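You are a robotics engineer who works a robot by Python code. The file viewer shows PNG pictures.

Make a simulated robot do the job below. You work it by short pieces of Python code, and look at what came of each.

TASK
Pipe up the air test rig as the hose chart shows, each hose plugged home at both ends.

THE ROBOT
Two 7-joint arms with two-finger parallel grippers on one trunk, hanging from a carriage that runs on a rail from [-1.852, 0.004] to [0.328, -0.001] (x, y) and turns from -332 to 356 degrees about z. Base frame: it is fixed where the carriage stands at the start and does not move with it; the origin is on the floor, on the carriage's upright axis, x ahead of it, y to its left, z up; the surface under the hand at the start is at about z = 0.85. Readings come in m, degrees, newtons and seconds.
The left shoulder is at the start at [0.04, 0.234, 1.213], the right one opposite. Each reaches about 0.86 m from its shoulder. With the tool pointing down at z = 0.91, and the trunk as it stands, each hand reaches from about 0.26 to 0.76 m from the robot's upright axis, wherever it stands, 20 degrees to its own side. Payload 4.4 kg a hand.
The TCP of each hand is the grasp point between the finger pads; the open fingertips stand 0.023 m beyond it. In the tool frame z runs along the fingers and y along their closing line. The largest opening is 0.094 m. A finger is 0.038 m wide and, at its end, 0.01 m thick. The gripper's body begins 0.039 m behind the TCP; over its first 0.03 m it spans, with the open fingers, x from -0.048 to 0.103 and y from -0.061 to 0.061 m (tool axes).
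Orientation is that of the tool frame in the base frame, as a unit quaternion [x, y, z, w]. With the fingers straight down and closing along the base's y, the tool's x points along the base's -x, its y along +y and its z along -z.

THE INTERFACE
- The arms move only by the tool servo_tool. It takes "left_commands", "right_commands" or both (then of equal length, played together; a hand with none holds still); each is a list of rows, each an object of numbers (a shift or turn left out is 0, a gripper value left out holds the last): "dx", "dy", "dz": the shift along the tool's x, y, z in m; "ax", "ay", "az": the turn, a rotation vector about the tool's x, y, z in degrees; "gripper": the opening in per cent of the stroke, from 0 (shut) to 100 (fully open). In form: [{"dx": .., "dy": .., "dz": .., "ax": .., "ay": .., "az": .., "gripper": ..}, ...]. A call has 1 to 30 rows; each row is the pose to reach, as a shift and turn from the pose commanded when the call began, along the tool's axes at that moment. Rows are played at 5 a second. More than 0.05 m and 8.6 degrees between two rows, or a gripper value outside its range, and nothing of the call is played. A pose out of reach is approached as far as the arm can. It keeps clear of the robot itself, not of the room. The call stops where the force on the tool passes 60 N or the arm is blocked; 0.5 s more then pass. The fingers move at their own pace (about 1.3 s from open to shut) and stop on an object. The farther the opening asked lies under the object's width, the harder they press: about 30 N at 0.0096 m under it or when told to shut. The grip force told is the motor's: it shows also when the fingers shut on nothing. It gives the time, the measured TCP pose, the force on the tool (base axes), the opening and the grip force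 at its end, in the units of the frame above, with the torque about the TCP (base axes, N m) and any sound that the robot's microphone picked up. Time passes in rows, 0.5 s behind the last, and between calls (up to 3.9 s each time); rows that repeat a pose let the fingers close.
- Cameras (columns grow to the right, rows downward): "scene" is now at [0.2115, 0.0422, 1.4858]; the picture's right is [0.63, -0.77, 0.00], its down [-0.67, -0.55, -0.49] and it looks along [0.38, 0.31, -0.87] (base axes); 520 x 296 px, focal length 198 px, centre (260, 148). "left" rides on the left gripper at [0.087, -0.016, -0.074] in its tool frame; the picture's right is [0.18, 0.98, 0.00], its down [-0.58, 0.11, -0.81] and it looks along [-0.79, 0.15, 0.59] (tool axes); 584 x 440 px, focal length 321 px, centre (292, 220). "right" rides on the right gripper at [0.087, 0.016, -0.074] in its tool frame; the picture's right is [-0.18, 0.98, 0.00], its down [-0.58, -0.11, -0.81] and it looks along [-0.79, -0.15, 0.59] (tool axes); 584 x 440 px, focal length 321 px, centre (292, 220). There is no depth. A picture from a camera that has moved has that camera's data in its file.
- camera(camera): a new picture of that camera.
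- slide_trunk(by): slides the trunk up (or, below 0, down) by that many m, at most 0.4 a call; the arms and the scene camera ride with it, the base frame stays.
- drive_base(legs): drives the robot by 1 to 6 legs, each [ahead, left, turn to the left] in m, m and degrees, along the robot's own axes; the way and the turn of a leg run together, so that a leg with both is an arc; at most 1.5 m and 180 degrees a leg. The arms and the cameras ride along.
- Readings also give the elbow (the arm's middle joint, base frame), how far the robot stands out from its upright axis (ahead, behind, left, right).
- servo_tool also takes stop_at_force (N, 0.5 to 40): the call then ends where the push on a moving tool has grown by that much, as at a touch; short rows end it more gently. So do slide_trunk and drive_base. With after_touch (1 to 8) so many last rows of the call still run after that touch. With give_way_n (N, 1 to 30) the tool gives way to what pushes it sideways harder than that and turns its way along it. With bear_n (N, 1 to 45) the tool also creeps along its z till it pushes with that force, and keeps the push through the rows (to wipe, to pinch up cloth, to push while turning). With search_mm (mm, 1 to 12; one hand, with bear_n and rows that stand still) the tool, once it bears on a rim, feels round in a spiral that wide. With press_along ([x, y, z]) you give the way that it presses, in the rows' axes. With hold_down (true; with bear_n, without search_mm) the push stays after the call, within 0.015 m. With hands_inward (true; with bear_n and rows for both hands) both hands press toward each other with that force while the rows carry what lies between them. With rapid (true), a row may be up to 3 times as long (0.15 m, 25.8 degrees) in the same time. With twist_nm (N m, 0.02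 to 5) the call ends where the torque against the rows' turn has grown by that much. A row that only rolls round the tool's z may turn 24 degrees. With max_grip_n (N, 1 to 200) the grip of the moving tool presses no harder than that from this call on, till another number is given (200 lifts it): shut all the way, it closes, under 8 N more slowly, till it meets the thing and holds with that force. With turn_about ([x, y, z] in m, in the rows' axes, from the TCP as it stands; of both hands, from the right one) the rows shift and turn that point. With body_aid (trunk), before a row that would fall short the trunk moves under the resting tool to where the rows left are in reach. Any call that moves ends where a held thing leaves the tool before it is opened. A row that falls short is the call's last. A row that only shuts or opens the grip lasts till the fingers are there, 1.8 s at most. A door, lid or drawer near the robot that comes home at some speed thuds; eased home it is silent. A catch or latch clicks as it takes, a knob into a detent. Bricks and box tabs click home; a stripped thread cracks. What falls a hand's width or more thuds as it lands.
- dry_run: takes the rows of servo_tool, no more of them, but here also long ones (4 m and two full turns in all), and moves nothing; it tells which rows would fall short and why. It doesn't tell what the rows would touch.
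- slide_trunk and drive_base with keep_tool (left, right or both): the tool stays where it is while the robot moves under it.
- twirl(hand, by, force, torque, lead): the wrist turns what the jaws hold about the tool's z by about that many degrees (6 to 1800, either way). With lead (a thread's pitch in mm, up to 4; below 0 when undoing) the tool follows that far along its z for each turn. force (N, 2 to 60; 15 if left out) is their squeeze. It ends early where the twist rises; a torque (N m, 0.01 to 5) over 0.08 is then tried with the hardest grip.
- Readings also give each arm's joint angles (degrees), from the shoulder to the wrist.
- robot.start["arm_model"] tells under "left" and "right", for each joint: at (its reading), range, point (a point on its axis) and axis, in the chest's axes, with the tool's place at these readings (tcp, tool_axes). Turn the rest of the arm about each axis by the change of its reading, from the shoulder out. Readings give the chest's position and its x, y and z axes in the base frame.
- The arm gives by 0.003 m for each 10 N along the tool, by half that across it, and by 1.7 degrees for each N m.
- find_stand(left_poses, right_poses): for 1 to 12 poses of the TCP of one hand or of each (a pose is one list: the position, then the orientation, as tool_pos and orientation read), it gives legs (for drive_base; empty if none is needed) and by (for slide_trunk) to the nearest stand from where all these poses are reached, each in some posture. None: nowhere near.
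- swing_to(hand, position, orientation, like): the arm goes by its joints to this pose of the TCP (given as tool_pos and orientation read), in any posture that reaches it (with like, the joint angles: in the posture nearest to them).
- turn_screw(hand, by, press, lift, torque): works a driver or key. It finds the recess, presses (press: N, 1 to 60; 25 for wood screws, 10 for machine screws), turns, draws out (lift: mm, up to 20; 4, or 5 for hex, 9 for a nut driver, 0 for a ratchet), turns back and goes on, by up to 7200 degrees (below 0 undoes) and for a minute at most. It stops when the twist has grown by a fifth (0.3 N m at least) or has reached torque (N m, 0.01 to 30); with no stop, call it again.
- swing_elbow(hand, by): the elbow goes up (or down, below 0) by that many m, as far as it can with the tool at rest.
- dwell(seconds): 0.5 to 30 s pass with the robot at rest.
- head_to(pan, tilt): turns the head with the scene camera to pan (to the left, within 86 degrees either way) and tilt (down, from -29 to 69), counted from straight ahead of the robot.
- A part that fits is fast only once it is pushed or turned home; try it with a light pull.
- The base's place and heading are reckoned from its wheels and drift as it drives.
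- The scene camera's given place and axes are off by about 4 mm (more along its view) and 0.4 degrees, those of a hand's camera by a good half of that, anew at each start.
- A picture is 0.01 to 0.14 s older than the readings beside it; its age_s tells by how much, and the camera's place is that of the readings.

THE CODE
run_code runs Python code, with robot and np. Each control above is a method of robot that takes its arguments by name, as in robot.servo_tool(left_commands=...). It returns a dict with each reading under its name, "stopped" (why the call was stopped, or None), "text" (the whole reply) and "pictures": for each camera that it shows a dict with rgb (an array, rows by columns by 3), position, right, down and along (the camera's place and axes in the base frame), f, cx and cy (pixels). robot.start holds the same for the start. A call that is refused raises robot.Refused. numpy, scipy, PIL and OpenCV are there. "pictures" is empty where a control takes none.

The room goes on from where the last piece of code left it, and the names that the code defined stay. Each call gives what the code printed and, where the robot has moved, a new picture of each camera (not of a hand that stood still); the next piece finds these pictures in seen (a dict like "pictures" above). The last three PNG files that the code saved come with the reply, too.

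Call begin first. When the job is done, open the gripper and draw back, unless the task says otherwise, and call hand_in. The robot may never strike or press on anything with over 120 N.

Request:
begin()

```text
The code runs in /workdir/runs/start0.
time_s: 0.0
left_tool_pos: [0.3964, 0.4606, 1.2355]
left_orientation: [0.0, 1.0, 0.0, 0.0]
left_wrist_force: [0.1, 0.0, 0.5]
left_moment: [-0.02, 0.01, 0.01]
left_gripper_width: 0.094
left_grasp_force: 0.1
left_joint angles: [109.5, 78.6, -81.0, 108.7, 103.7, -115.2, 33.5]
left_elbow: [0.1377, 0.592, 1.2506]
right_tool_pos: [0.5784, 0.0668, 1.3458]
right_orientation: [0.0, 1.0, -0.001, 0.001]
right_wrist_force: [-0.2, 0.5, -0.1]
right_moment: [0.03, -0.02, 0.0]
right_gripper_width: 0.0937
right_grasp_force: 0.0
right_joint angles: [116.0, -8.7, -81.9, 38.0, -76.3, 112.2, -128.8]
right_elbow: [0.367, -0.1477, 1.3767]
trunk travel left (down, up): [-0.35, 0.42]
robot x, y, heading: [-0.0012, -0.0014, 0.1]
stands out: [0.632, 0.094, 0.665, 0.3]
chest position: [0.0001, 0.0003, 1.2128]
chest axes: [[1.0, 0.0, 0.0], [0.0, 1.0, 0.0], [0.0, 0.0, 1.0]]
head pan, tilt: [39.4, 60.6]
at 0 s; pictures: scene, right, left
```

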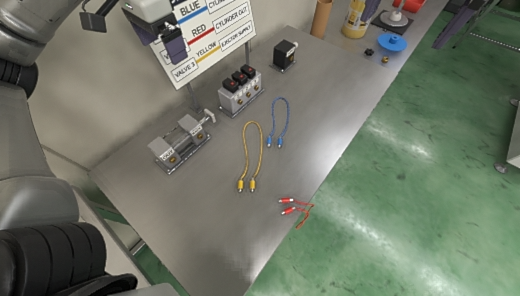

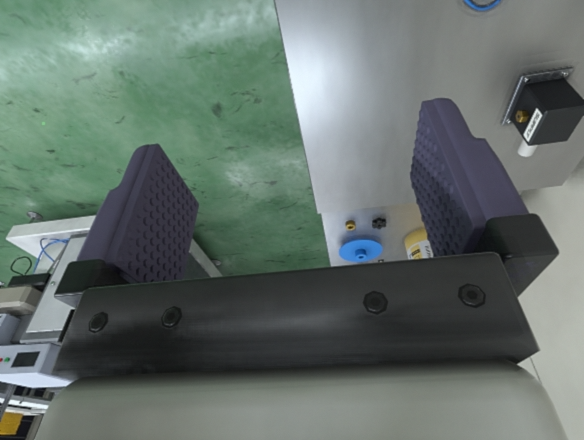

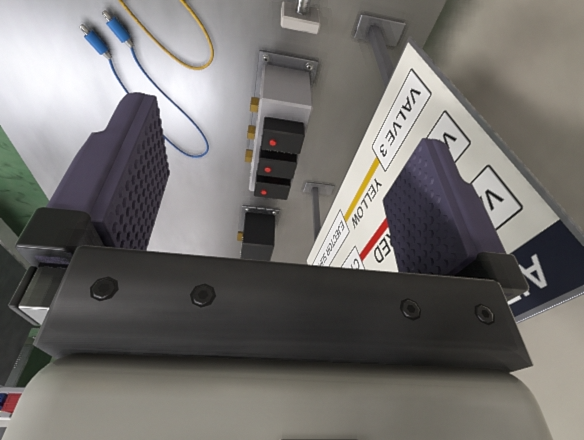

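```python
import numpy as np, cv2, json
from PIL import Image
print(robot.start.keys())
print(robot.start['arm_model'])
for k,p in robot.start['pictures'].items():
    print(k,{a:(np.round(b,4) if a!='rgb' else b.shape) for a,b in p.items()})
im=robot.start['pictures']['scene']['rgb']
Image.fromarray(im).resize((1560,888),Image.LANCZOS).save('s.png')
print([m for m in dir(robot) if not m.startswith('_')])
```

```text
dict_keys(['stopped', 'text', 'time_s', 'left_tool_pos', 'left_orientation', 'left_wrist_force', 'left_moment', 'left_gripper_width', 'left_grasp_force', 'left_joint angles', 'left_elbow', 'right_tool_pos', 'right_orientation', 'right_wrist_force', 'right_moment', 'right_gripper_width', 'right_grasp_force', 'right_joint angles', 'right_elbow', 'trunk travel left (down, up)', 'robot x, y, heading', 'stands out', 'chest position', 'chest axes', 'head pan, tilt', 'pictures', 'arm_model'])
{'left': {'at': [109.55, 78.62, -81.0, 108.73, 103.68, -115.17, 33.49], 'range': [[-66.0, 170.0], [-23.0, 147.0], [-147.0, 147.0], [2.0, 144.0], [-164.0, 164.0], [-115.0, 115.0], [-172.0, 172.0]], 'point': [[0.04, 0.1614, 0.0], [0.04, 0.2344, 0.0], [0.0609, 0.3445, 0.0074], [0.1365, 0.5954, 0.0395], [0.2293, 0.5704, 0.0905], [0.3964, 0.4599, 0.1846], [0.3964, 0.4599, 0.1296]], 'axis': [[0.0, -1.0, 0.0], [-0.3346, 0.0, 0.9424], [-0.186, -0.9803, -0.066], [0.4751, -0.0309, -0.8794], [-0.7548, 0.4994, -0.4253], [-0.5518, -0.834, 0.0001], [0.0, 0.0001, 1.0]], 'slides': [False, False, False, False, False, False, False], 'tcp': [0.3964, 0.4599, 0.0226], 'tool_axes': [[-1.0, 0.0, 0.0], [0.0, 1.0, -0.0001], [0.0, -0.0001, -1.0]]}, 'right': {'at': [115.97, -8.66, -81.94, 37.97, -76.34, 112.22, -128.83], 'range': [[-66.0, 170.0], [-23.0, 147.0], [-147.0, 147.0], [2.0, 144.0], [-164.0,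 164.0], [-115.0, 115.0], [-172.0, 172.0]], 'point': [[0.04, -0.1614, 0.0], [0.04, -0.2343, 0.0], [0.1399, -0.2174, 0.0487], [0.3667, -0.1474, 0.164], [0.4491, -0.0935, 0.2103], [0.5776, 0.066, 0.2941], [0.5776, 0.0661, 0.2391]], 'axis': [[0.0, -1.0, 0.0], [0.4378, 0.0, -0.8991], [0.8888, 0.1505, 0.4328], [-0.4145, -0.1386, 0.8994], [0.5805, 0.7209, 0.3787], [-0.7789, 0.6271, 0.0002], [0.0002, 0.0005, -1.0]], 'slides': [False, False, False, False, False, False, False], 'tcp': [0.5776, 0.0661, 0.1321], 'tool_axes': [[-1.0, 0.0001, -0.0002], [0.0001, 1.0, 0.0005], [0.0002, 0.0005, -1.0]]}}
scene {'position': array([0.2115, 0.0422, 1.4858]), 'right': array([ 0.6344, -0.773 ,  0.    ]), 'down': array([-0.6732, -0.5524, -0.4915]), 'along': array([ 0.38  ,  0.3118, -0.8709]), 'f': np.float64(197.9), 'cx': np.float64(260.0), 'cy': np.float64(148.0), 'age_s': np.float64(0.115), 'rgb': (296, 520, 3)}
right {'position': array([0.4892, 0.0824, 1.4189]), 'right': array([ 0.1844,  0.9829, -0.001 ]), 'down': array([ 0.5821, -0.1083,  0.8059]), 'along': array([ 0.792 , -0.1491, -0.5921]), 'f': np.float64(320.8), 'cx': np.float64(292.0), 'cy': np.float64(220.0), 'age_s': np.float64(0.122), 'rgb': (440, 584, 3)}
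left {'position': array([0.309 , 0.4439, 1.3096]), 'right': array([-1.842e-01,  9.829e-01, -8.000e-04]), 'down': array([0.5836, 0.1101, 0.8046]), 'along': array([ 0.7909,  0.1478, -0.5938]), 'f': np.float64(320.8), 'cx': np.float64(292.0), 'cy': np.float64(220.0), 'age_s': np.float64(0.12), 'rgb': (440, 584, 3)}
['Refused', 'start']
at 0 s; pictures: s.png
```

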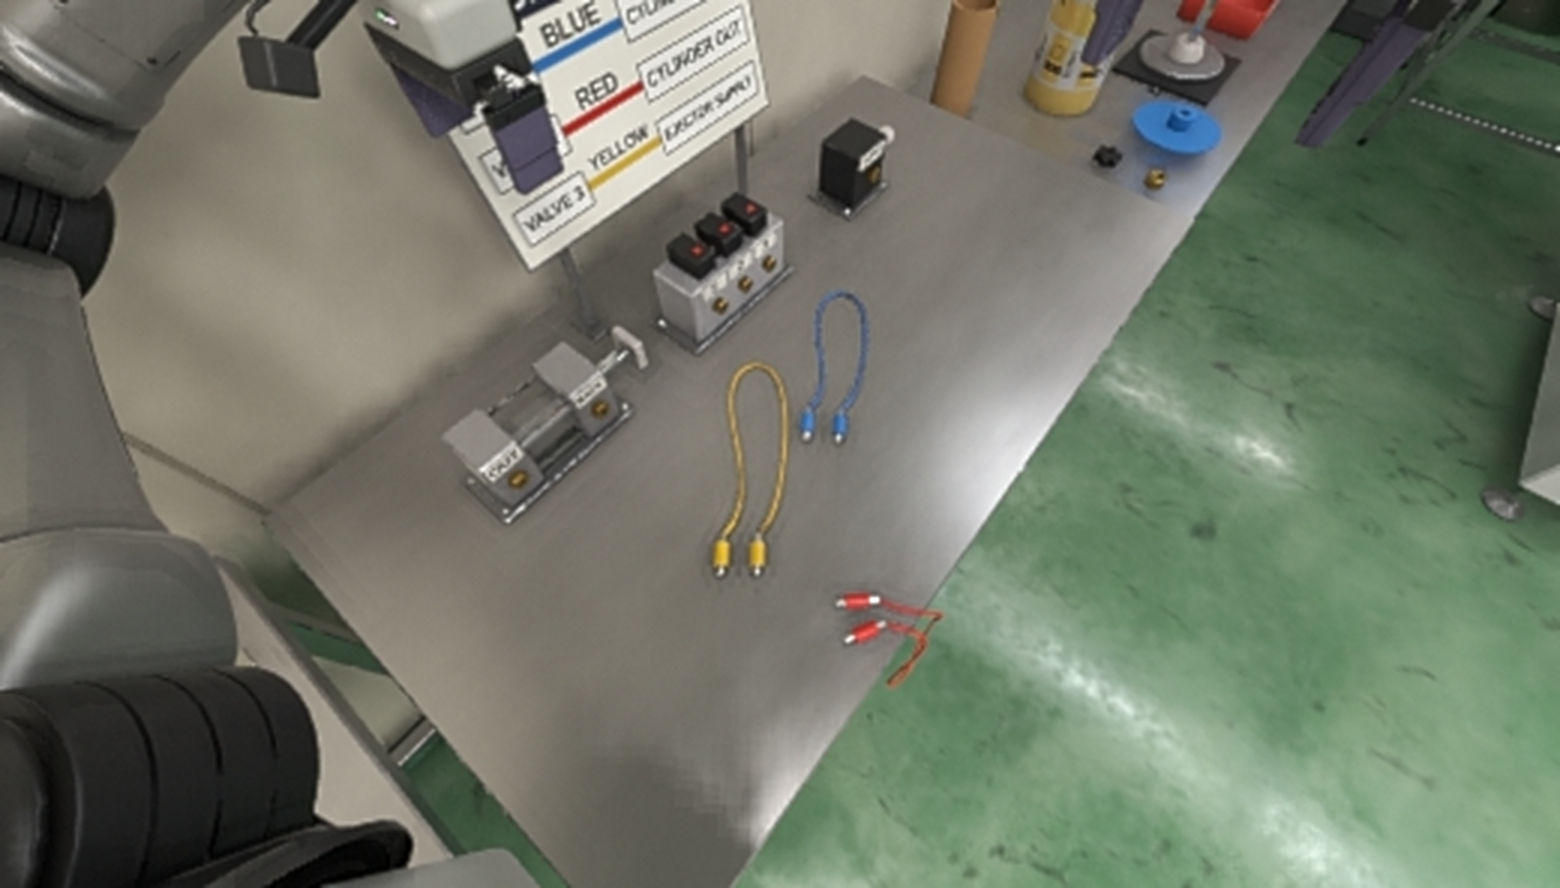

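```python
from scipy.spatial.transform import Rotation as Ro
np.set_printoptions(precision=4,suppress=True,linewidth=160)
def ray(p,u,v):
    d=p['along']+p['right']*(u-p['cx'])/p['f']+p['down']*(v-p['cy'])/p['f']
    return np.array(p['position']),d/np.linalg.norm(d)
def onz(p,u,v,z=0.85):
    o,d=ray(p,u,v); return o+d*(z-o[2])/d[2]
def proj(p,X):
    d=np.array(X)-p['position']; z=d@p['along']
    return np.array([p['cx']+p['f']*(d@p['right'])/z,p['cy']+p['f']*(d@p['down'])/z])
def tri(obs):
    A=np.zeros((3,3));b=np.zeros(3)
    for p,u,v in obs:
        o,d=ray(p,u,v);M=np.eye(3)-np.outer(d,d);A+=M;b+=M@o
    X=np.linalg.solve(A,b)
    return X,[np.round(proj(p,X)-[u,v],1) for p,u,v in obs]
S0=robot.start['pictures']['scene']
for n,(u,v) in dict(y1=(721,555),y2=(757,553),yloop=(757,365),b1=(808,424),b2=(840,426),bloop=(843,293),r1=(857,602),r2=(865,632),
   cylbase1=(506,522),cylbase2=(632,412),vb1=(697,352),vb2=(793,270),ej=(848,217),c1=(268,510),c2=(863,76),c3=(1195,215),edge=(735,885),edge2=(940,590),post1=(592,328),post2=(745,200)).items():
    print(n,onz(S0,u/3,v/3))
```

```text
y1 [0.3377 0.2306 0.85  ]
y2 [0.3649 0.2012 0.85  ]
yloop [0.5628 0.37   0.85  ]
b1 [0.5334 0.261  0.85  ]
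b2 [0.5565 0.2282 0.85  ]
bloop [0.7387 0.3578 0.85  ]
r1 [0.3912 0.0832 0.85  ]
r2 [0.3711 0.0584 0.85  ]
cylbase1 [0.2107 0.4473 0.85  ]
cylbase2 [0.4059 0.4445 0.85  ]
vb1 [0.528  0.4466 0.85  ]
vb2 [0.7286 0.4418 0.85  ]
ej [0.8725 0.4467 0.85  ]
c1 [0.0453 0.6721 0.85  ]
c2 [1.2063 0.6554 0.85  ]
c3 [1.2222 0.0278 0.85  ]
edge [0.125  0.0217 0.85  ]
edge2 [0.4586 0.0215 0.85  ]
post1 [0.4664 0.5874 0.85  ]
post2 [0.8001 0.5977 0.85  ]
at 0 s; pictures: none, as the robot has not moved
```

```python
ST=dict(robot.start)
def upd(r):
    global ST
    for k,v in r.items():
        if k!='pictures': ST[k]=v
    return r
def pose(h): return np.array(ST[h+'_tool_pos'],float),Ro.from_quat(ST[h+'_orientation'])
def brief(h):
    p,R=pose(h)
    print(h,'t',ST['time_s'],'pos',p,'x',R.as_matrix()[:,0].round(3),'z',R.as_matrix()[:,2].round(3),'F',ST[h+'_wrist_force'],'M',ST[h+'_moment'],'w',ST[h+'_gripper_width'],'g',ST[h+'_grasp_force'],'J',ST[h+'_joint angles'],'stop',ST['stopped'])
def mkrows(h,P,R=None,step=0.03,astep=6,grip=None,n=None):
    p0,R0=pose(h)
    if R is None:R=R0
    d=R0.inv().apply(np.array(P)-p0); rv=(R0.inv()*R).as_rotvec(degrees=True)
    if n is None:n=int(max(1,np.ceil(np.linalg.norm(d)/step),np.ceil(np.linalg.norm(rv)/astep)))
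    rows=[]
    for i in range(1,n+1):
        s=i/n
        r=dict(dx=float(d[0]*s),dy=float(d[1]*s),dz=float(d[2]*s),ax=float(rv[0]*s),ay=float(rv[1]*s),az=float(rv[2]*s))
        if grip is not None:r['gripper']=grip
        rows.append(r)
    return rows
def goto(h,P,R=None,step=0.03,astep=6,grip=None,hold=0,v=True,**kw):
    if R is None:R=pose(h)[1]
    for it in range(6):
        rows=mkrows(h,P,R,step,astep,grip)
        more=len(rows)>30-hold
        rows=rows[:30-hold]
        if not more: rows=rows+[rows[-1]]*hold
        r=upd(robot.servo_tool(**{h+'_commands':rows},**kw))
        if r['stopped'] or not more:break
    if v:brief(h)
    e=np.linalg.norm(pose(h)[0]-P)
    if e>0.004 or r['stopped']:print('  !! err',round(e,4),'|',extra(r))
    return r
def extra(r):
    keys=('time_s','left_','right_','trunk travel','robot x','stands out','chest ','head pan')
    return ' / '.join(l for l in r['text'].split('\n') if not l.startswith(keys))
def dry(h,P,R=None):
    r=robot.dry_run(**{h+'_commands':mkrows(h,P,R,n=12)}); print(r['text']); return r
def Rdown(yaw,tilt=0):
    # yaw: heading (deg) of the tool's -x (where the hand camera looks); tilt>0: fingers lean toward that heading
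    return Ro.from_euler('z',yaw,degrees=True)*Ro.from_euler('y',-tilt,degrees=True)*Ro.from_quat([0,1,0,0])
def cam(c):
    r=robot.camera(camera=c); return r['pictures'][c]
def save(p,name,box=None,s=2,flip=False):
    im=Image.fromarray(p['rgb'])
    if box: im=im.crop(box)
    im=im.resize((int(im.width*s),int(im.height*s)),Image.BICUBIC)
    if flip: im=im.rotate(180)
    im.save(name)
print(Rdown(90,20).as_matrix())
goto('left',[0.27,0.36,1.25])
r=upd(robot.head_to(pan=48,tilt=35)); print(r['text'])
save(cam('scene'),'s.png',s=3)
```

```text
[[-0.     -1.      0.    ]
 [-0.9397  0.      0.342 ]
 [-0.342  -0.     -0.9397]]
left t 1.7 pos [0.2692 0.3598 1.25  ] x [-1.     0.    -0.002] z [ 0.002  0.    -1.   ] F [1.1, -0.4, -0.7] M [0.01, -0.02, -0.01] w 0.094 g 0.0 J [121.1, 81.7, -78.9, 134.7, 124.9, -114.9, 61.4] stop None
time_s: 3.0
left_tool_pos: [0.2692, 0.3596, 1.25]
left_orientation: [0.0, 1.0, 0.0, 0.0]
left_wrist_force: [0.3, -0.3, 0.4]
left_moment: [0.01, 0.01, -0.03]
left_gripper_width: 0.094
left_grasp_force: 0.0
left_joint angles: [121.1, 81.7, -78.9, 134.6, 125.1, -114.9, 61.4]
left_elbow: [0.1051, 0.5989, 1.2595]
right_tool_pos: [0.5784, 0.0668, 1.3457]
right_orientation: [0.0, 1.0, -0.001, 0.001]
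right_wrist_force: [0.7, -0.3, -0.9]
right_moment: [0.0, -0.01, -0.01]
right_gripper_width: 0.0937
right_grasp_force: 0.0
right_joint angles: [116.3, -9.0, -81.9, 37.0, -76.4, 112.5, -129.3]
right_elbow: [0.3613, -0.143, 1.3747]
trunk travel left (down, up): [-0.35, 0.42]
robot x, y, heading: [-0.0012, -0.0014, 0.1]
stands out: [0.632, 0.094, 0.672, 0.3]
chest position: [0.0003, 0.0008, 1.21]
chest axes: [[1.0, 0.0, 0.0], [0.0, 1.0, 0.0], [0.0, 0.0, 1.0]]
head pan, tilt: [48.0, 35.0]
at 3 s; pictures: scene, left, s.png
```

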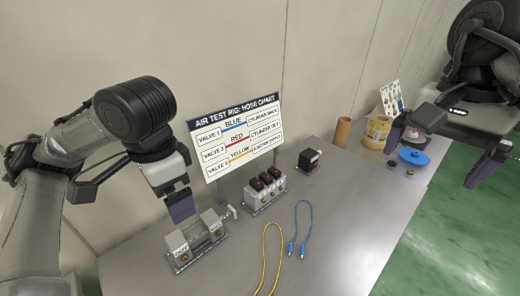

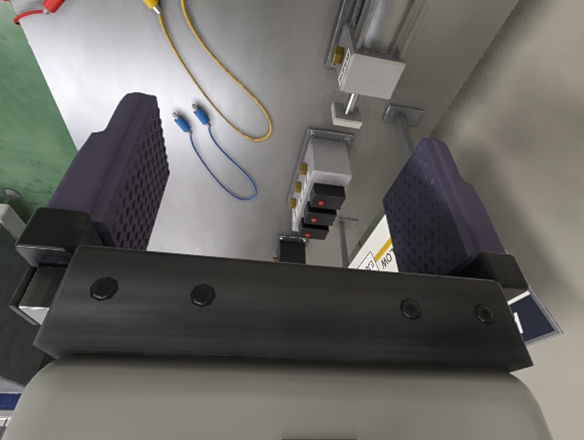

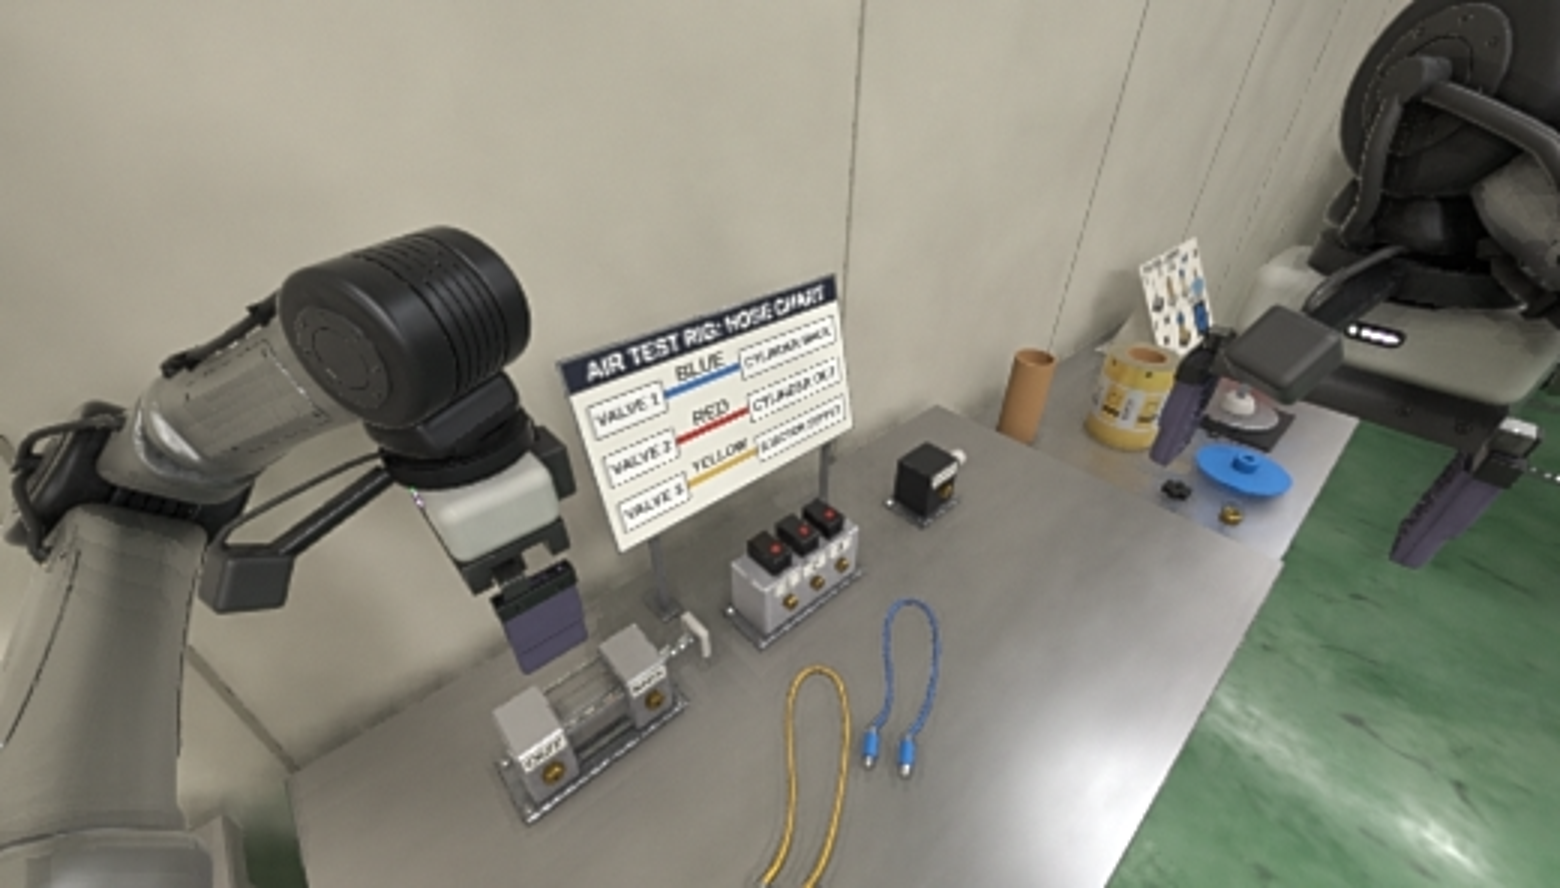

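```python
goto('left',[0.33,0.25,1.2],Rdown(20))
print(ST['left_elbow'],ST['stands out'])
for legs in ([],):
    pass
def P7(p,R): return [float(x) for x in list(p)+list(R.as_quat())]
for h in ('left','right'):
    for nm,ps in dict(ports=[P7([x,0.40,0.89],Rdown(90,20)) for x in (0.25,0.37,0.58,0.68,0.9)],
                      picks=[P7([0.35,0.21,0.86],Rdown(215,20)),P7([0.54,0.24,0.86],Rdown(215,20)),P7([0.38,0.07,0.86],Rdown(135,20))]).items():
        r=robot.find_stand(**{h+'_poses':ps}); print(h,nm,r['text'])
```

```text
left t 4.5 pos [0.331  0.2472 1.1994] x [-0.937 -0.348 -0.001] z [-0.001  0.004 -1.   ] F [0.0, -0.1, 0.3] M [0.03, -0.01, -0.01] w 0.094 g 0.1 J [115.1, 62.0, -87.9, 135.4, 115.7, -98.6, 95.7] stop None
[0.2253, 0.5495, 1.3026] [0.632, 0.094, 0.616, 0.3]
left ports legs: [[0.3246, -0.0007, 0.0], [0.0, 0.0, -15.0]]
by: 0.1
left picks legs: []
by: -0.1
right ports legs: [[0.3246, -0.0007, 0.0], [0.0, 0.0, 60.0]]
by: -0.1
right picks legs: [[0.2272, -0.0005, 0.0], [0.0, 0.0, 15.0]]
by: -0.1
at 4 s; pictures: scene, left
```

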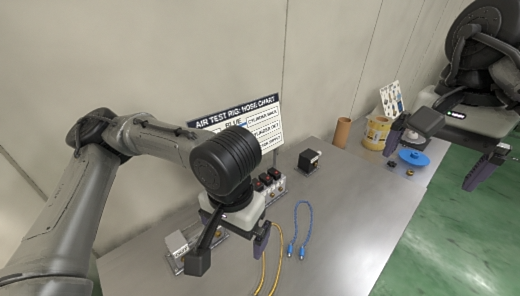

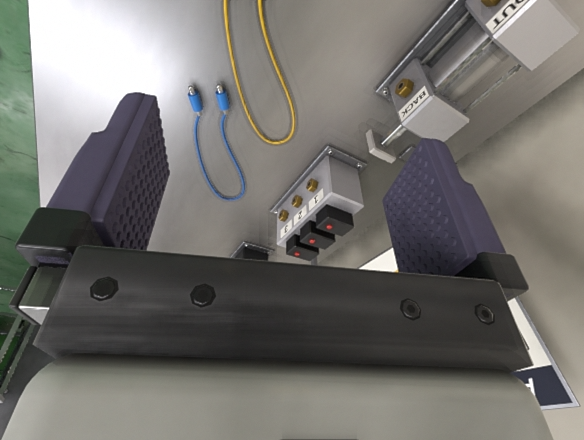

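```python
goto('right',[0.45,-0.1,1.25],Rdown(20))
print(ST['right_elbow'],ST['stands out'])
r=upd(robot.drive_base(legs=[[0.15,0,0],[0,0,55]])); print(r['text'])
r=upd(robot.head_to(pan=0,tilt=55))
```

```text
right t 6.5 pos [ 0.4476 -0.101   1.2485] x [-0.941 -0.337 -0.004] z [ 0.004  0.001 -1.   ] F [0.2, 0.5, 0.5] M [0.02, 0.0, -0.02] w 0.0937 g 0.1 J [115.4, 31.9, -89.2, 106.0, -65.3, 97.3, -123.8] stop None
[0.3418, -0.4063, 1.3561] [0.498, 0.094, 0.617, 0.469]
time_s: 10.4
left_tool_pos: [0.1323, 0.4129, 1.2002]
left_orientation: [-0.613, 0.79, 0.002, -0.001]
left_wrist_force: [-0.2, -0.3, 0.3]
left_moment: [-0.01, -0.02, -0.02]
left_gripper_width: 0.094
left_grasp_force: 0.0
left_joint angles: [115.3, 62.2, -87.7, 135.3, 116.0, -98.8, 95.5]
left_elbow: [-0.1758, 0.4969, 1.301]
right_tool_pos: [0.4887, 0.3118, 1.2487]
right_orientation: [-0.611, 0.791, 0.0, -0.001]
right_wrist_force: [-0.4, -0.6, 0.1]
right_moment: [0.0, 0.01, 0.01]
right_gripper_width: 0.0937
right_grasp_force: 0.0
right_joint angles: [115.3, 31.8, -89.1, 105.7, -65.1, 97.5, -124.2]
right_elbow: [0.6811, 0.0542, 1.3542]
trunk travel left (down, up): [-0.349, 0.421]
robot x, y, heading: [0.149, 0.0008, 55.2]
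stands out: [0.499, 0.094, 0.617, 0.468]
chest position: [0.1507, -0.0005, 1.2122]
chest axes: [[0.5677, 0.8233, 0.0], [-0.8233, 0.5677, -0.0002], [-0.0002, 0.0001, 1.0]]
head pan, tilt: [48.0, 34.9]
at 12 s; pictures: scene, right, left
```

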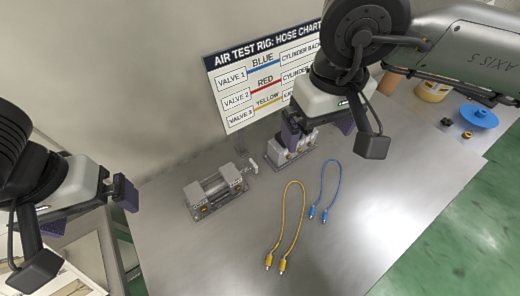

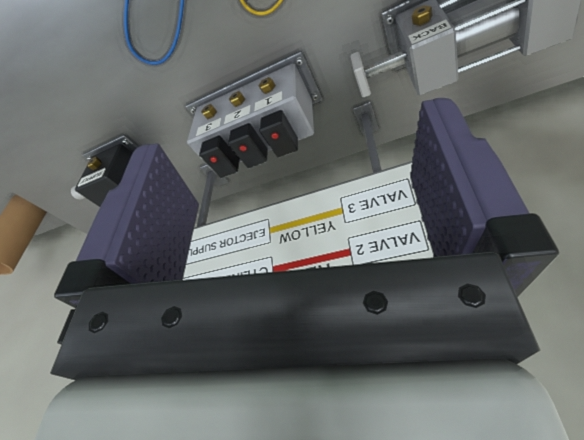

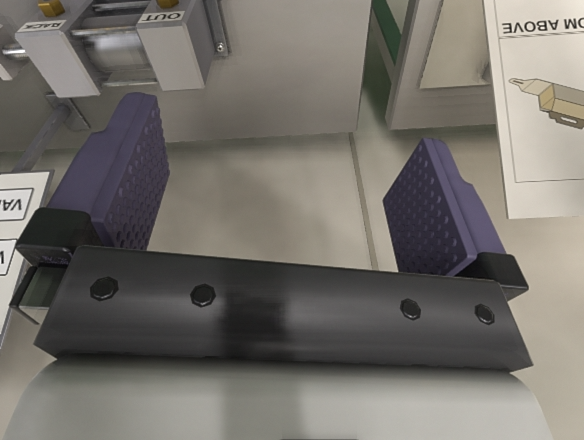

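```python
PIC={}
PIC['r0']=seen['right'];PIC['l0']=seen['left'];PIC['s1']=seen['scene']
goto('right',[0.62,0.36,0.98],Rdown(90,10),hold=2)
print(ST['right_elbow'])
PIC['v1']=cam('right'); save(PIC['v1'],'a.png',box=(100,0,484,270),s=3)
```

```text
right t 14.6 pos [0.62   0.3613 0.9805] x [ 0.004 -0.985 -0.172] z [-0.003  0.172 -0.985] F [0.3, -0.2, -0.4] M [0.01, 0.0, -0.01] w 0.0937 g 0.1 J [89.1, 40.3, -100.3, 98.4, -96.4, 70.1, -155.4] stop None
[0.7199, 0.0285, 1.1986]
at 15 s; pictures: scene, right, a.png
```

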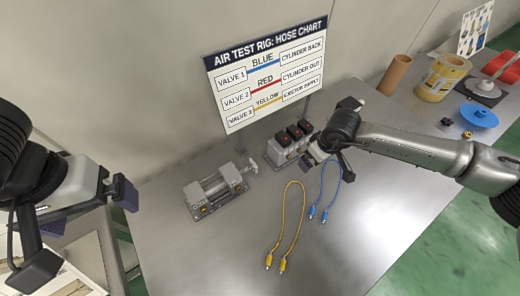

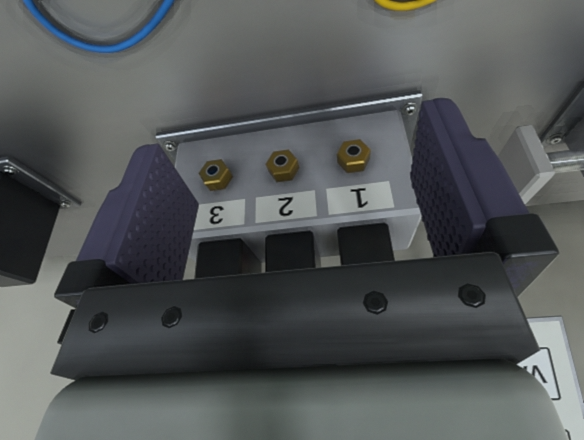

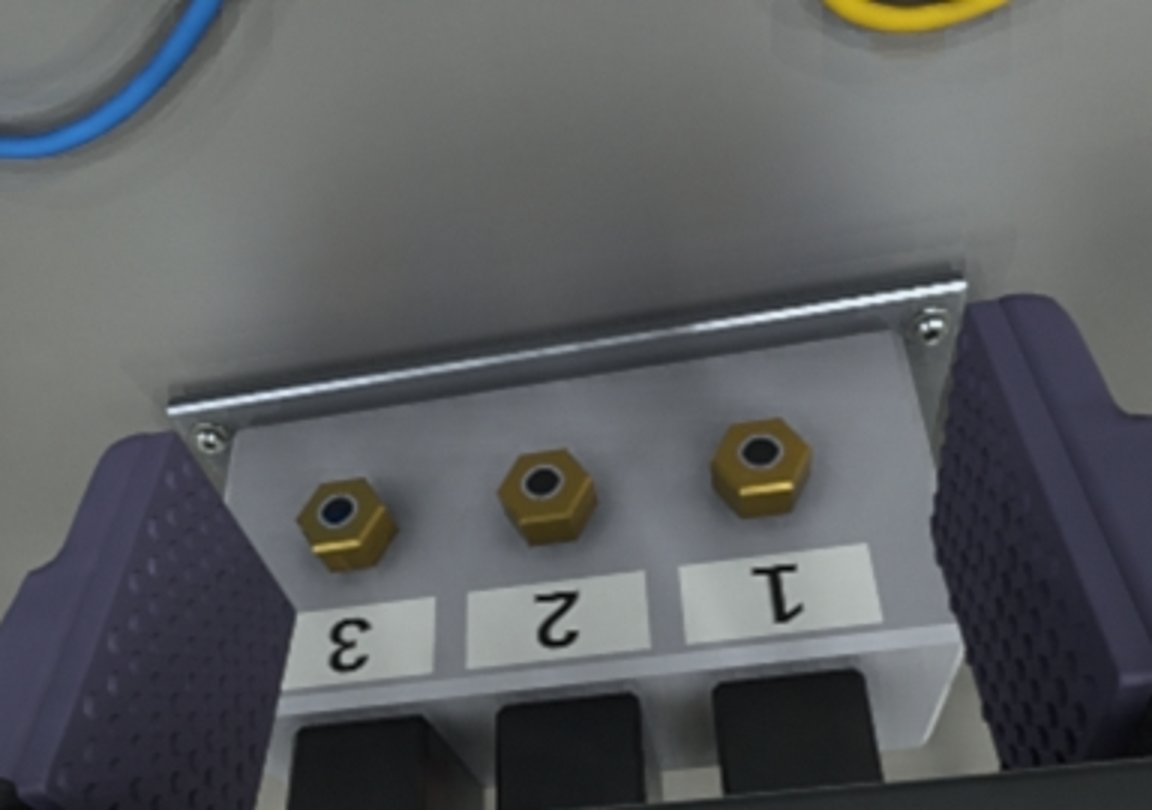

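```python
goto('right',[0.70,0.37,0.98],Rdown(115,5),hold=2)
PIC['v2']=cam('right'); save(PIC['v2'],'a.png',box=(100,0,484,270),s=3)
goto('right',[0.55,0.37,0.98],Rdown(60,0),hold=2)
PIC['v3']=cam('right'); save(PIC['v3'],'b.png',box=(100,0,484,270),s=3)
goto('right',[0.62,0.42,1.03],Rdown(90,-15),hold=2)
PIC['v4']=cam('right'); save(PIC['v4'],'c.png',box=(100,0,484,270),s=3)
```

```text
right t 15.7 pos [0.6529 0.3627 0.9781] x [ 0.168 -0.976 -0.138] z [-0.015  0.137 -0.99 ] F [-0.4, 0.9, -0.1] M [0.03, 0.01, -0.01] w 0.0937 g 0.1 J [89.8, 40.3, -101.8, 92.0, -92.2, 70.2, -172.1] stop None
  !! err 0.0477 | right hand out of reach, approached as far as the arm can: row 3 (row 3: joint 7 at its end (1 is at the shoulder); short by 0.014 m and 5.0 degrees) / right joints allow a turn about the tool's z of: [340.0, 0.0]
right t 17.5 pos [0.5508 0.3709 0.9829] x [-0.496 -0.868 -0.003] z [ 0.001  0.003 -1.   ] F [0.5, 0.3, 0.4] M [0.01, 0.0, 0.0] w 0.0937 g 0.0 J [90.9, 30.7, -103.0, 97.5, -91.0, 77.3, -118.0] stop None
right t 19.3 pos [0.6193 0.4183 1.031 ] x [ 0.002 -0.966  0.258] z [-0.005 -0.258 -0.966] F [-0.3, -0.7, -0.1] M [0.01, -0.02, 0.01] w 0.0937 g 0.1 J [93.1, 20.6, -101.4, 67.7, -79.9, 96.1, -168.5] stop None
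at 19 s; pictures: scene, right, a.png, b.png, c.png
```

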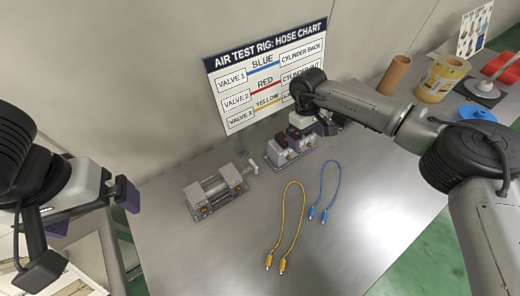

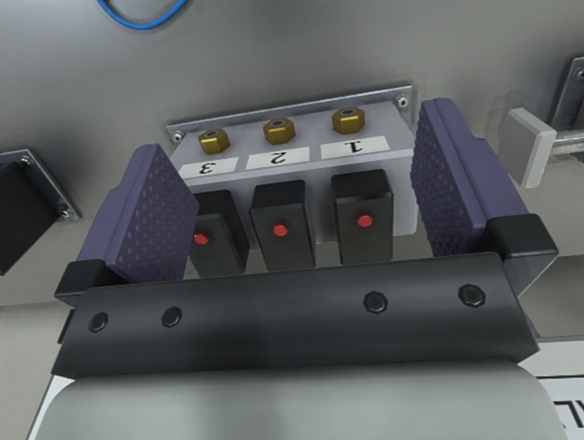

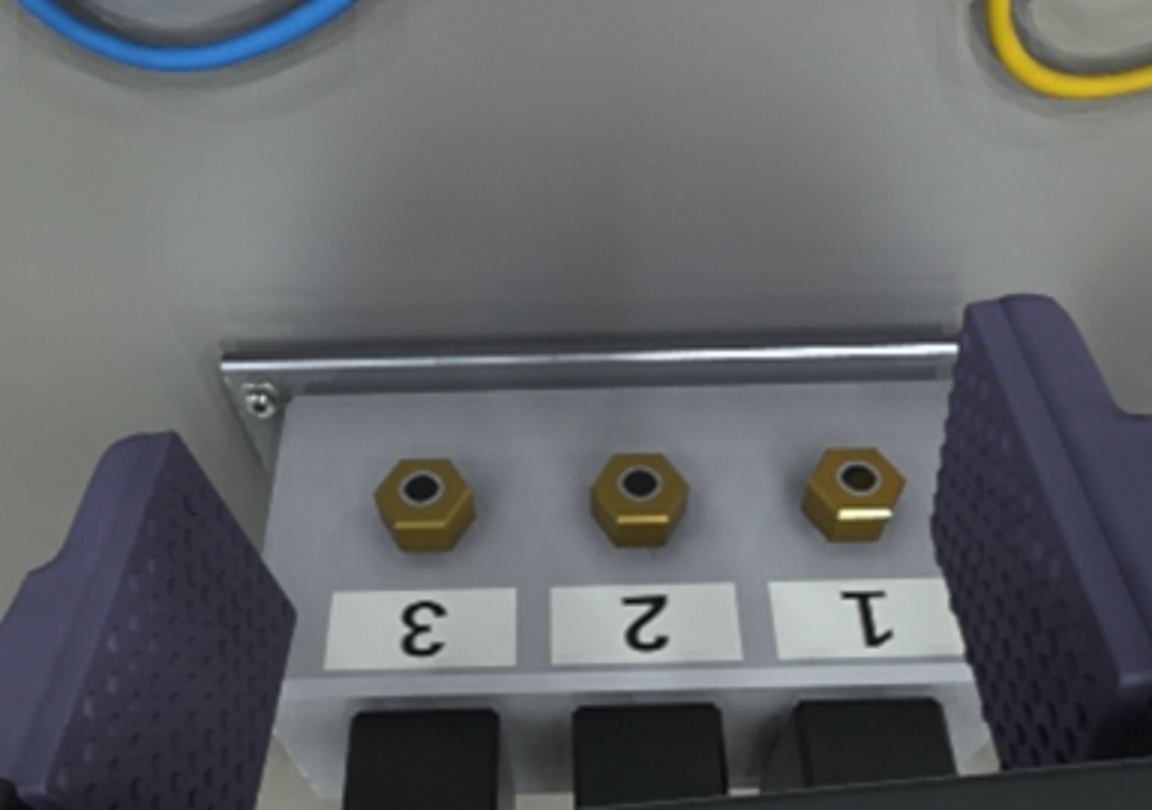

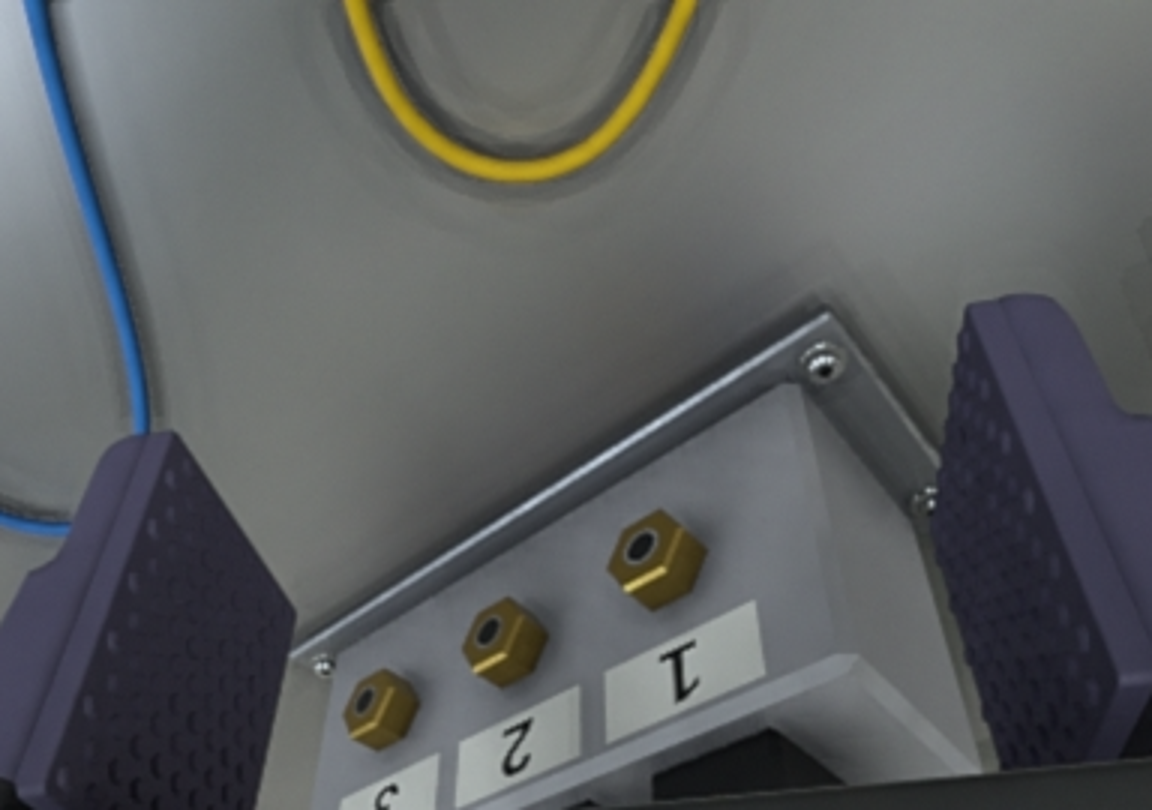

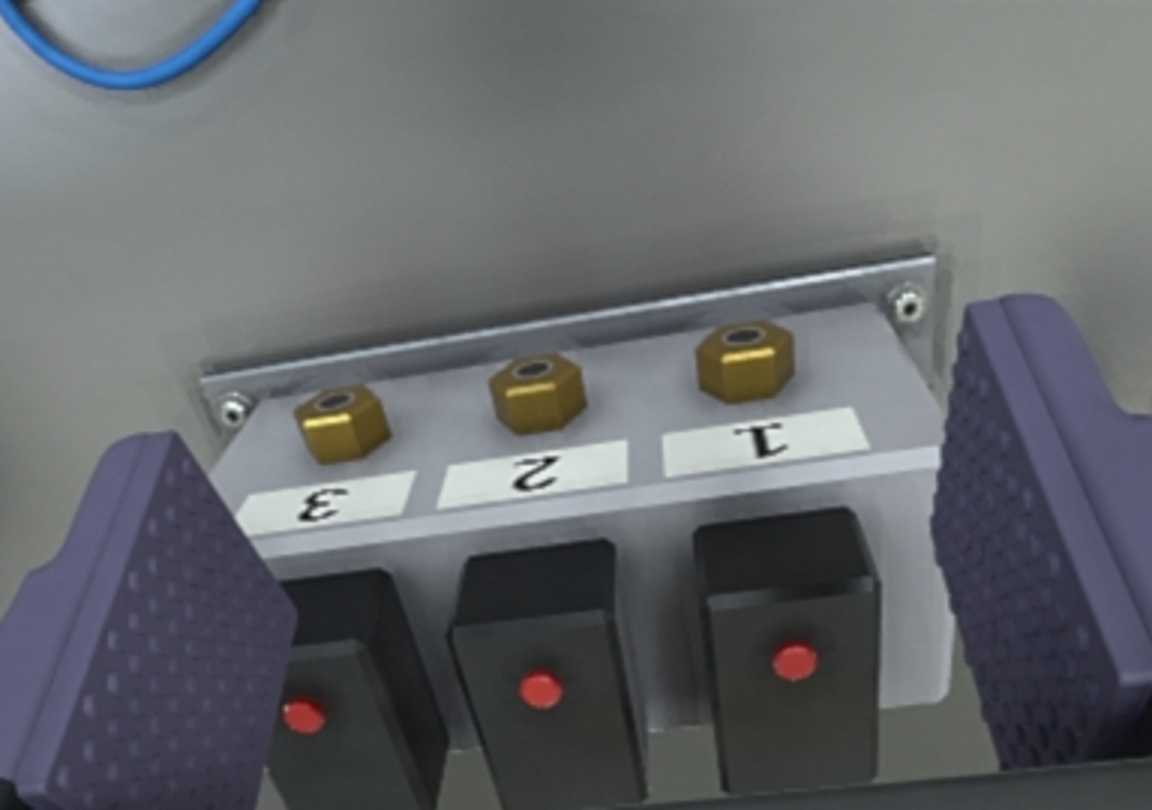

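```python
def c3(n,U,V,x0=100,y0=0,s=3): return (PIC[n],x0+U/s,y0+V/s)
OBS=dict(
 p1=[c3('v1',760,452),c3('v2',858,478),c3('v3',641,547),c3('v4',743,336)],
 p2=[c3('v1',542,482),c3('v2',639,483),c3('v3',488,632),c3('v4',533,369)],
 p3=[c3('v1',338,511),c3('v2',421,488),c3('v3',365,701),c3('v4',335,401)],
 s1=[c3('v1',932,327),c3('v3',823,362),c3('v4',908,304)],
 s2=[c3('v1',210,439),c3('v2',260,401),c3('v3',323,665),c3('v4',232,411)],
 l1a=[c3('v1',867,543),c3('v3',756,601),c3('v4',853,407)],
 l1b=[c3('v1',882,622),c3('v3',766,672),c3('v4',870,447)],
 l2a=[c3('v1',646,571),c3('v2',738,582),c3('v3',580,686),c3('v4',627,440)],
 l2b=[c3('v1',651,647),c3('v2',743,659),c3('v3',581,752),c3('v4',627,480)],
 l2c=[c3('v1',467,593),c3('v2',550,587),c3('v3',458,741),c3('v4',451,465)],
 l2d=[c3('v1',468,669),c3('v2',552,665),c3('v3',455,808),c3('v4',437,508)],
 l3a=[c3('v1',436,597),c3('v2',515,588),c3('v3',440,752),c3('v4',416,470)],
 b1=[c3('v1',966,283),c3('v3',829,312),c3('v4',936,256)],
 b2=[c3('v1',167,408),c3('v2',220,358),c3('v4',201,378)],
 sol1=[c3('v1',860,672),c3('v2',938,700),c3('v3',775,729),c3('v4',848,508)],
)
for k,o in OBS.items():
    X,e=tri(o);print(k,X,np.array(e).ravel())
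goto('right',[0.55,0.33,1.03],Rdown(85,5))
```

```text
p1 [0.5881 0.4395 0.9002] [ 0.1 -0.6 -1.6  0.8  0.4  0.4  1.  -1.2]
p2 [0.638  0.4394 0.9003] [ 0.2 -0.5 -1.3  0.9  0.5  0.3  0.6 -1.1]
p3 [0.688  0.4396 0.9002] [ 0.4 -0.6 -1.3  1.1  0.4  0.2  0.5 -0.9]
s1 [0.541  0.455  0.8567] [-1.1 -0.7  0.8  1.2  0.8 -0.8]
s2 [0.7351 0.4537 0.8584] [ 0.1 -0.8 -1.3  0.5  0.7  0.9  0.7 -1. ]
l1a [0.5672 0.4522 0.9198] [-0.6 -0.2  0.4  0.4  0.4 -0.3]
l1b [0.5672 0.452  0.9396] [-0.5 -0.9  0.4  1.1  0.5 -0.3]
l2a [0.6165 0.4509 0.9208] [ 0.1 -0.3 -2.3  1.4  0.4  0.   1.5 -1.6]
l2b [0.6167 0.4512 0.94  ] [ 0.1 -0.7 -1.5  0.5  0.2  0.9  1.4 -1. ]
l2c [0.6588 0.451  0.9204] [ 0.5 -0.8 -1.1  0.8  0.8  0.7  0.  -1.3]
l2d [0.6586 0.4512 0.9405] [ 0.1 -0.7 -1.2  0.6  0.4  0.8  0.9 -1. ]
l3a [0.6669 0.4515 0.9202] [ 0.1 -0.6 -1.1  0.9  0.3  0.4  0.8 -0.8]
b1 [0.5338 0.4446 0.8542] [-0.7 -0.7  0.4  0.9  0.7 -0.4]
b2 [0.7433 0.4448 0.853 ] [ 0.5 -1.1 -1.1  1.7  0.4 -0.5]
sol1 [0.572  0.4613 0.9466] [-0.2 -0.9 -1.6  1.  -0.2  0.3  2.  -0.7]
right t 20.6 pos [0.5506 0.3308 1.0286] x [-0.084 -0.993 -0.088] z [ 0.009  0.087 -0.996] F [0.6, -0.4, 0.0] M [0.01, 0.0, 0.02] w 0.0937 g 0.1 J [95.2, 38.3, -100.6, 109.7, -92.1, 78.1, -138.1] stop None
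at 21 s; pictures: scene, right
```

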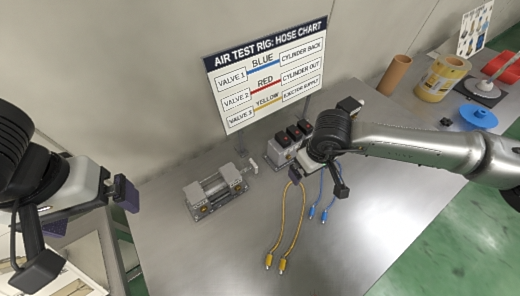

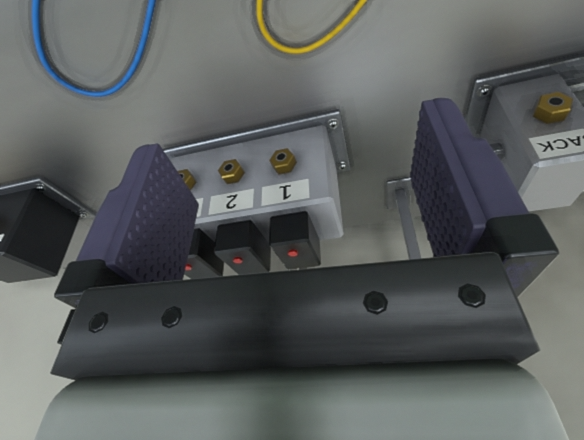

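```python
PIC['v5']=seen['right']
goto('right',[0.39,0.36,0.98],Rdown(95,10),hold=2)
PIC['c1']=cam('right'); save(PIC['c1'],'a.png',box=(100,0,584,270),s=3)
goto('right',[0.31,0.33,0.98],Rdown(95,10),hold=2)
PIC['c2']=cam('right'); save(PIC['c2'],'b.png',box=(100,0,584,270),s=3)
goto('right',[0.33,0.40,1.02],Rdown(100,-10),hold=2)
PIC['c3']=cam('right'); save(PIC['c3'],'c.png',box=(100,0,584,270),s=3)
```

```text
right t 22.5 pos [0.3902 0.3595 0.979 ] x [ 0.084 -0.982 -0.169] z [-0.01   0.169 -0.986] F [-0.5, -0.3, 0.8] M [-0.03, -0.02, -0.02] w 0.0937 g 0.2 J [89.4, 19.3, -102.1, 113.0, -103.9, 73.7, -123.1] stop None
right t 23.6 pos [0.3103 0.3304 0.9801] x [ 0.082 -0.981 -0.176] z [-0.014  0.176 -0.984] F [0.3, 0.2, -0.5] M [0.0, -0.01, -0.02] w 0.0937 g 0.1 J [88.4, 10.9, -101.5, 118.7, -106.7, 77.0, -108.9] stop None
right t 25.0 pos [0.3289 0.3998 1.0198] x [ 0.18  -0.968  0.173] z [ 0.026 -0.172 -0.985] F [0.3, 0.2, -0.1] M [-0.02, 0.01, 0.03] w 0.0937 g 0.0 J [91.5, 2.9, -97.4, 92.3, -81.6, 89.6, -136.4] stop None
at 25 s; pictures: scene, right, a.png, b.png, c.png
```

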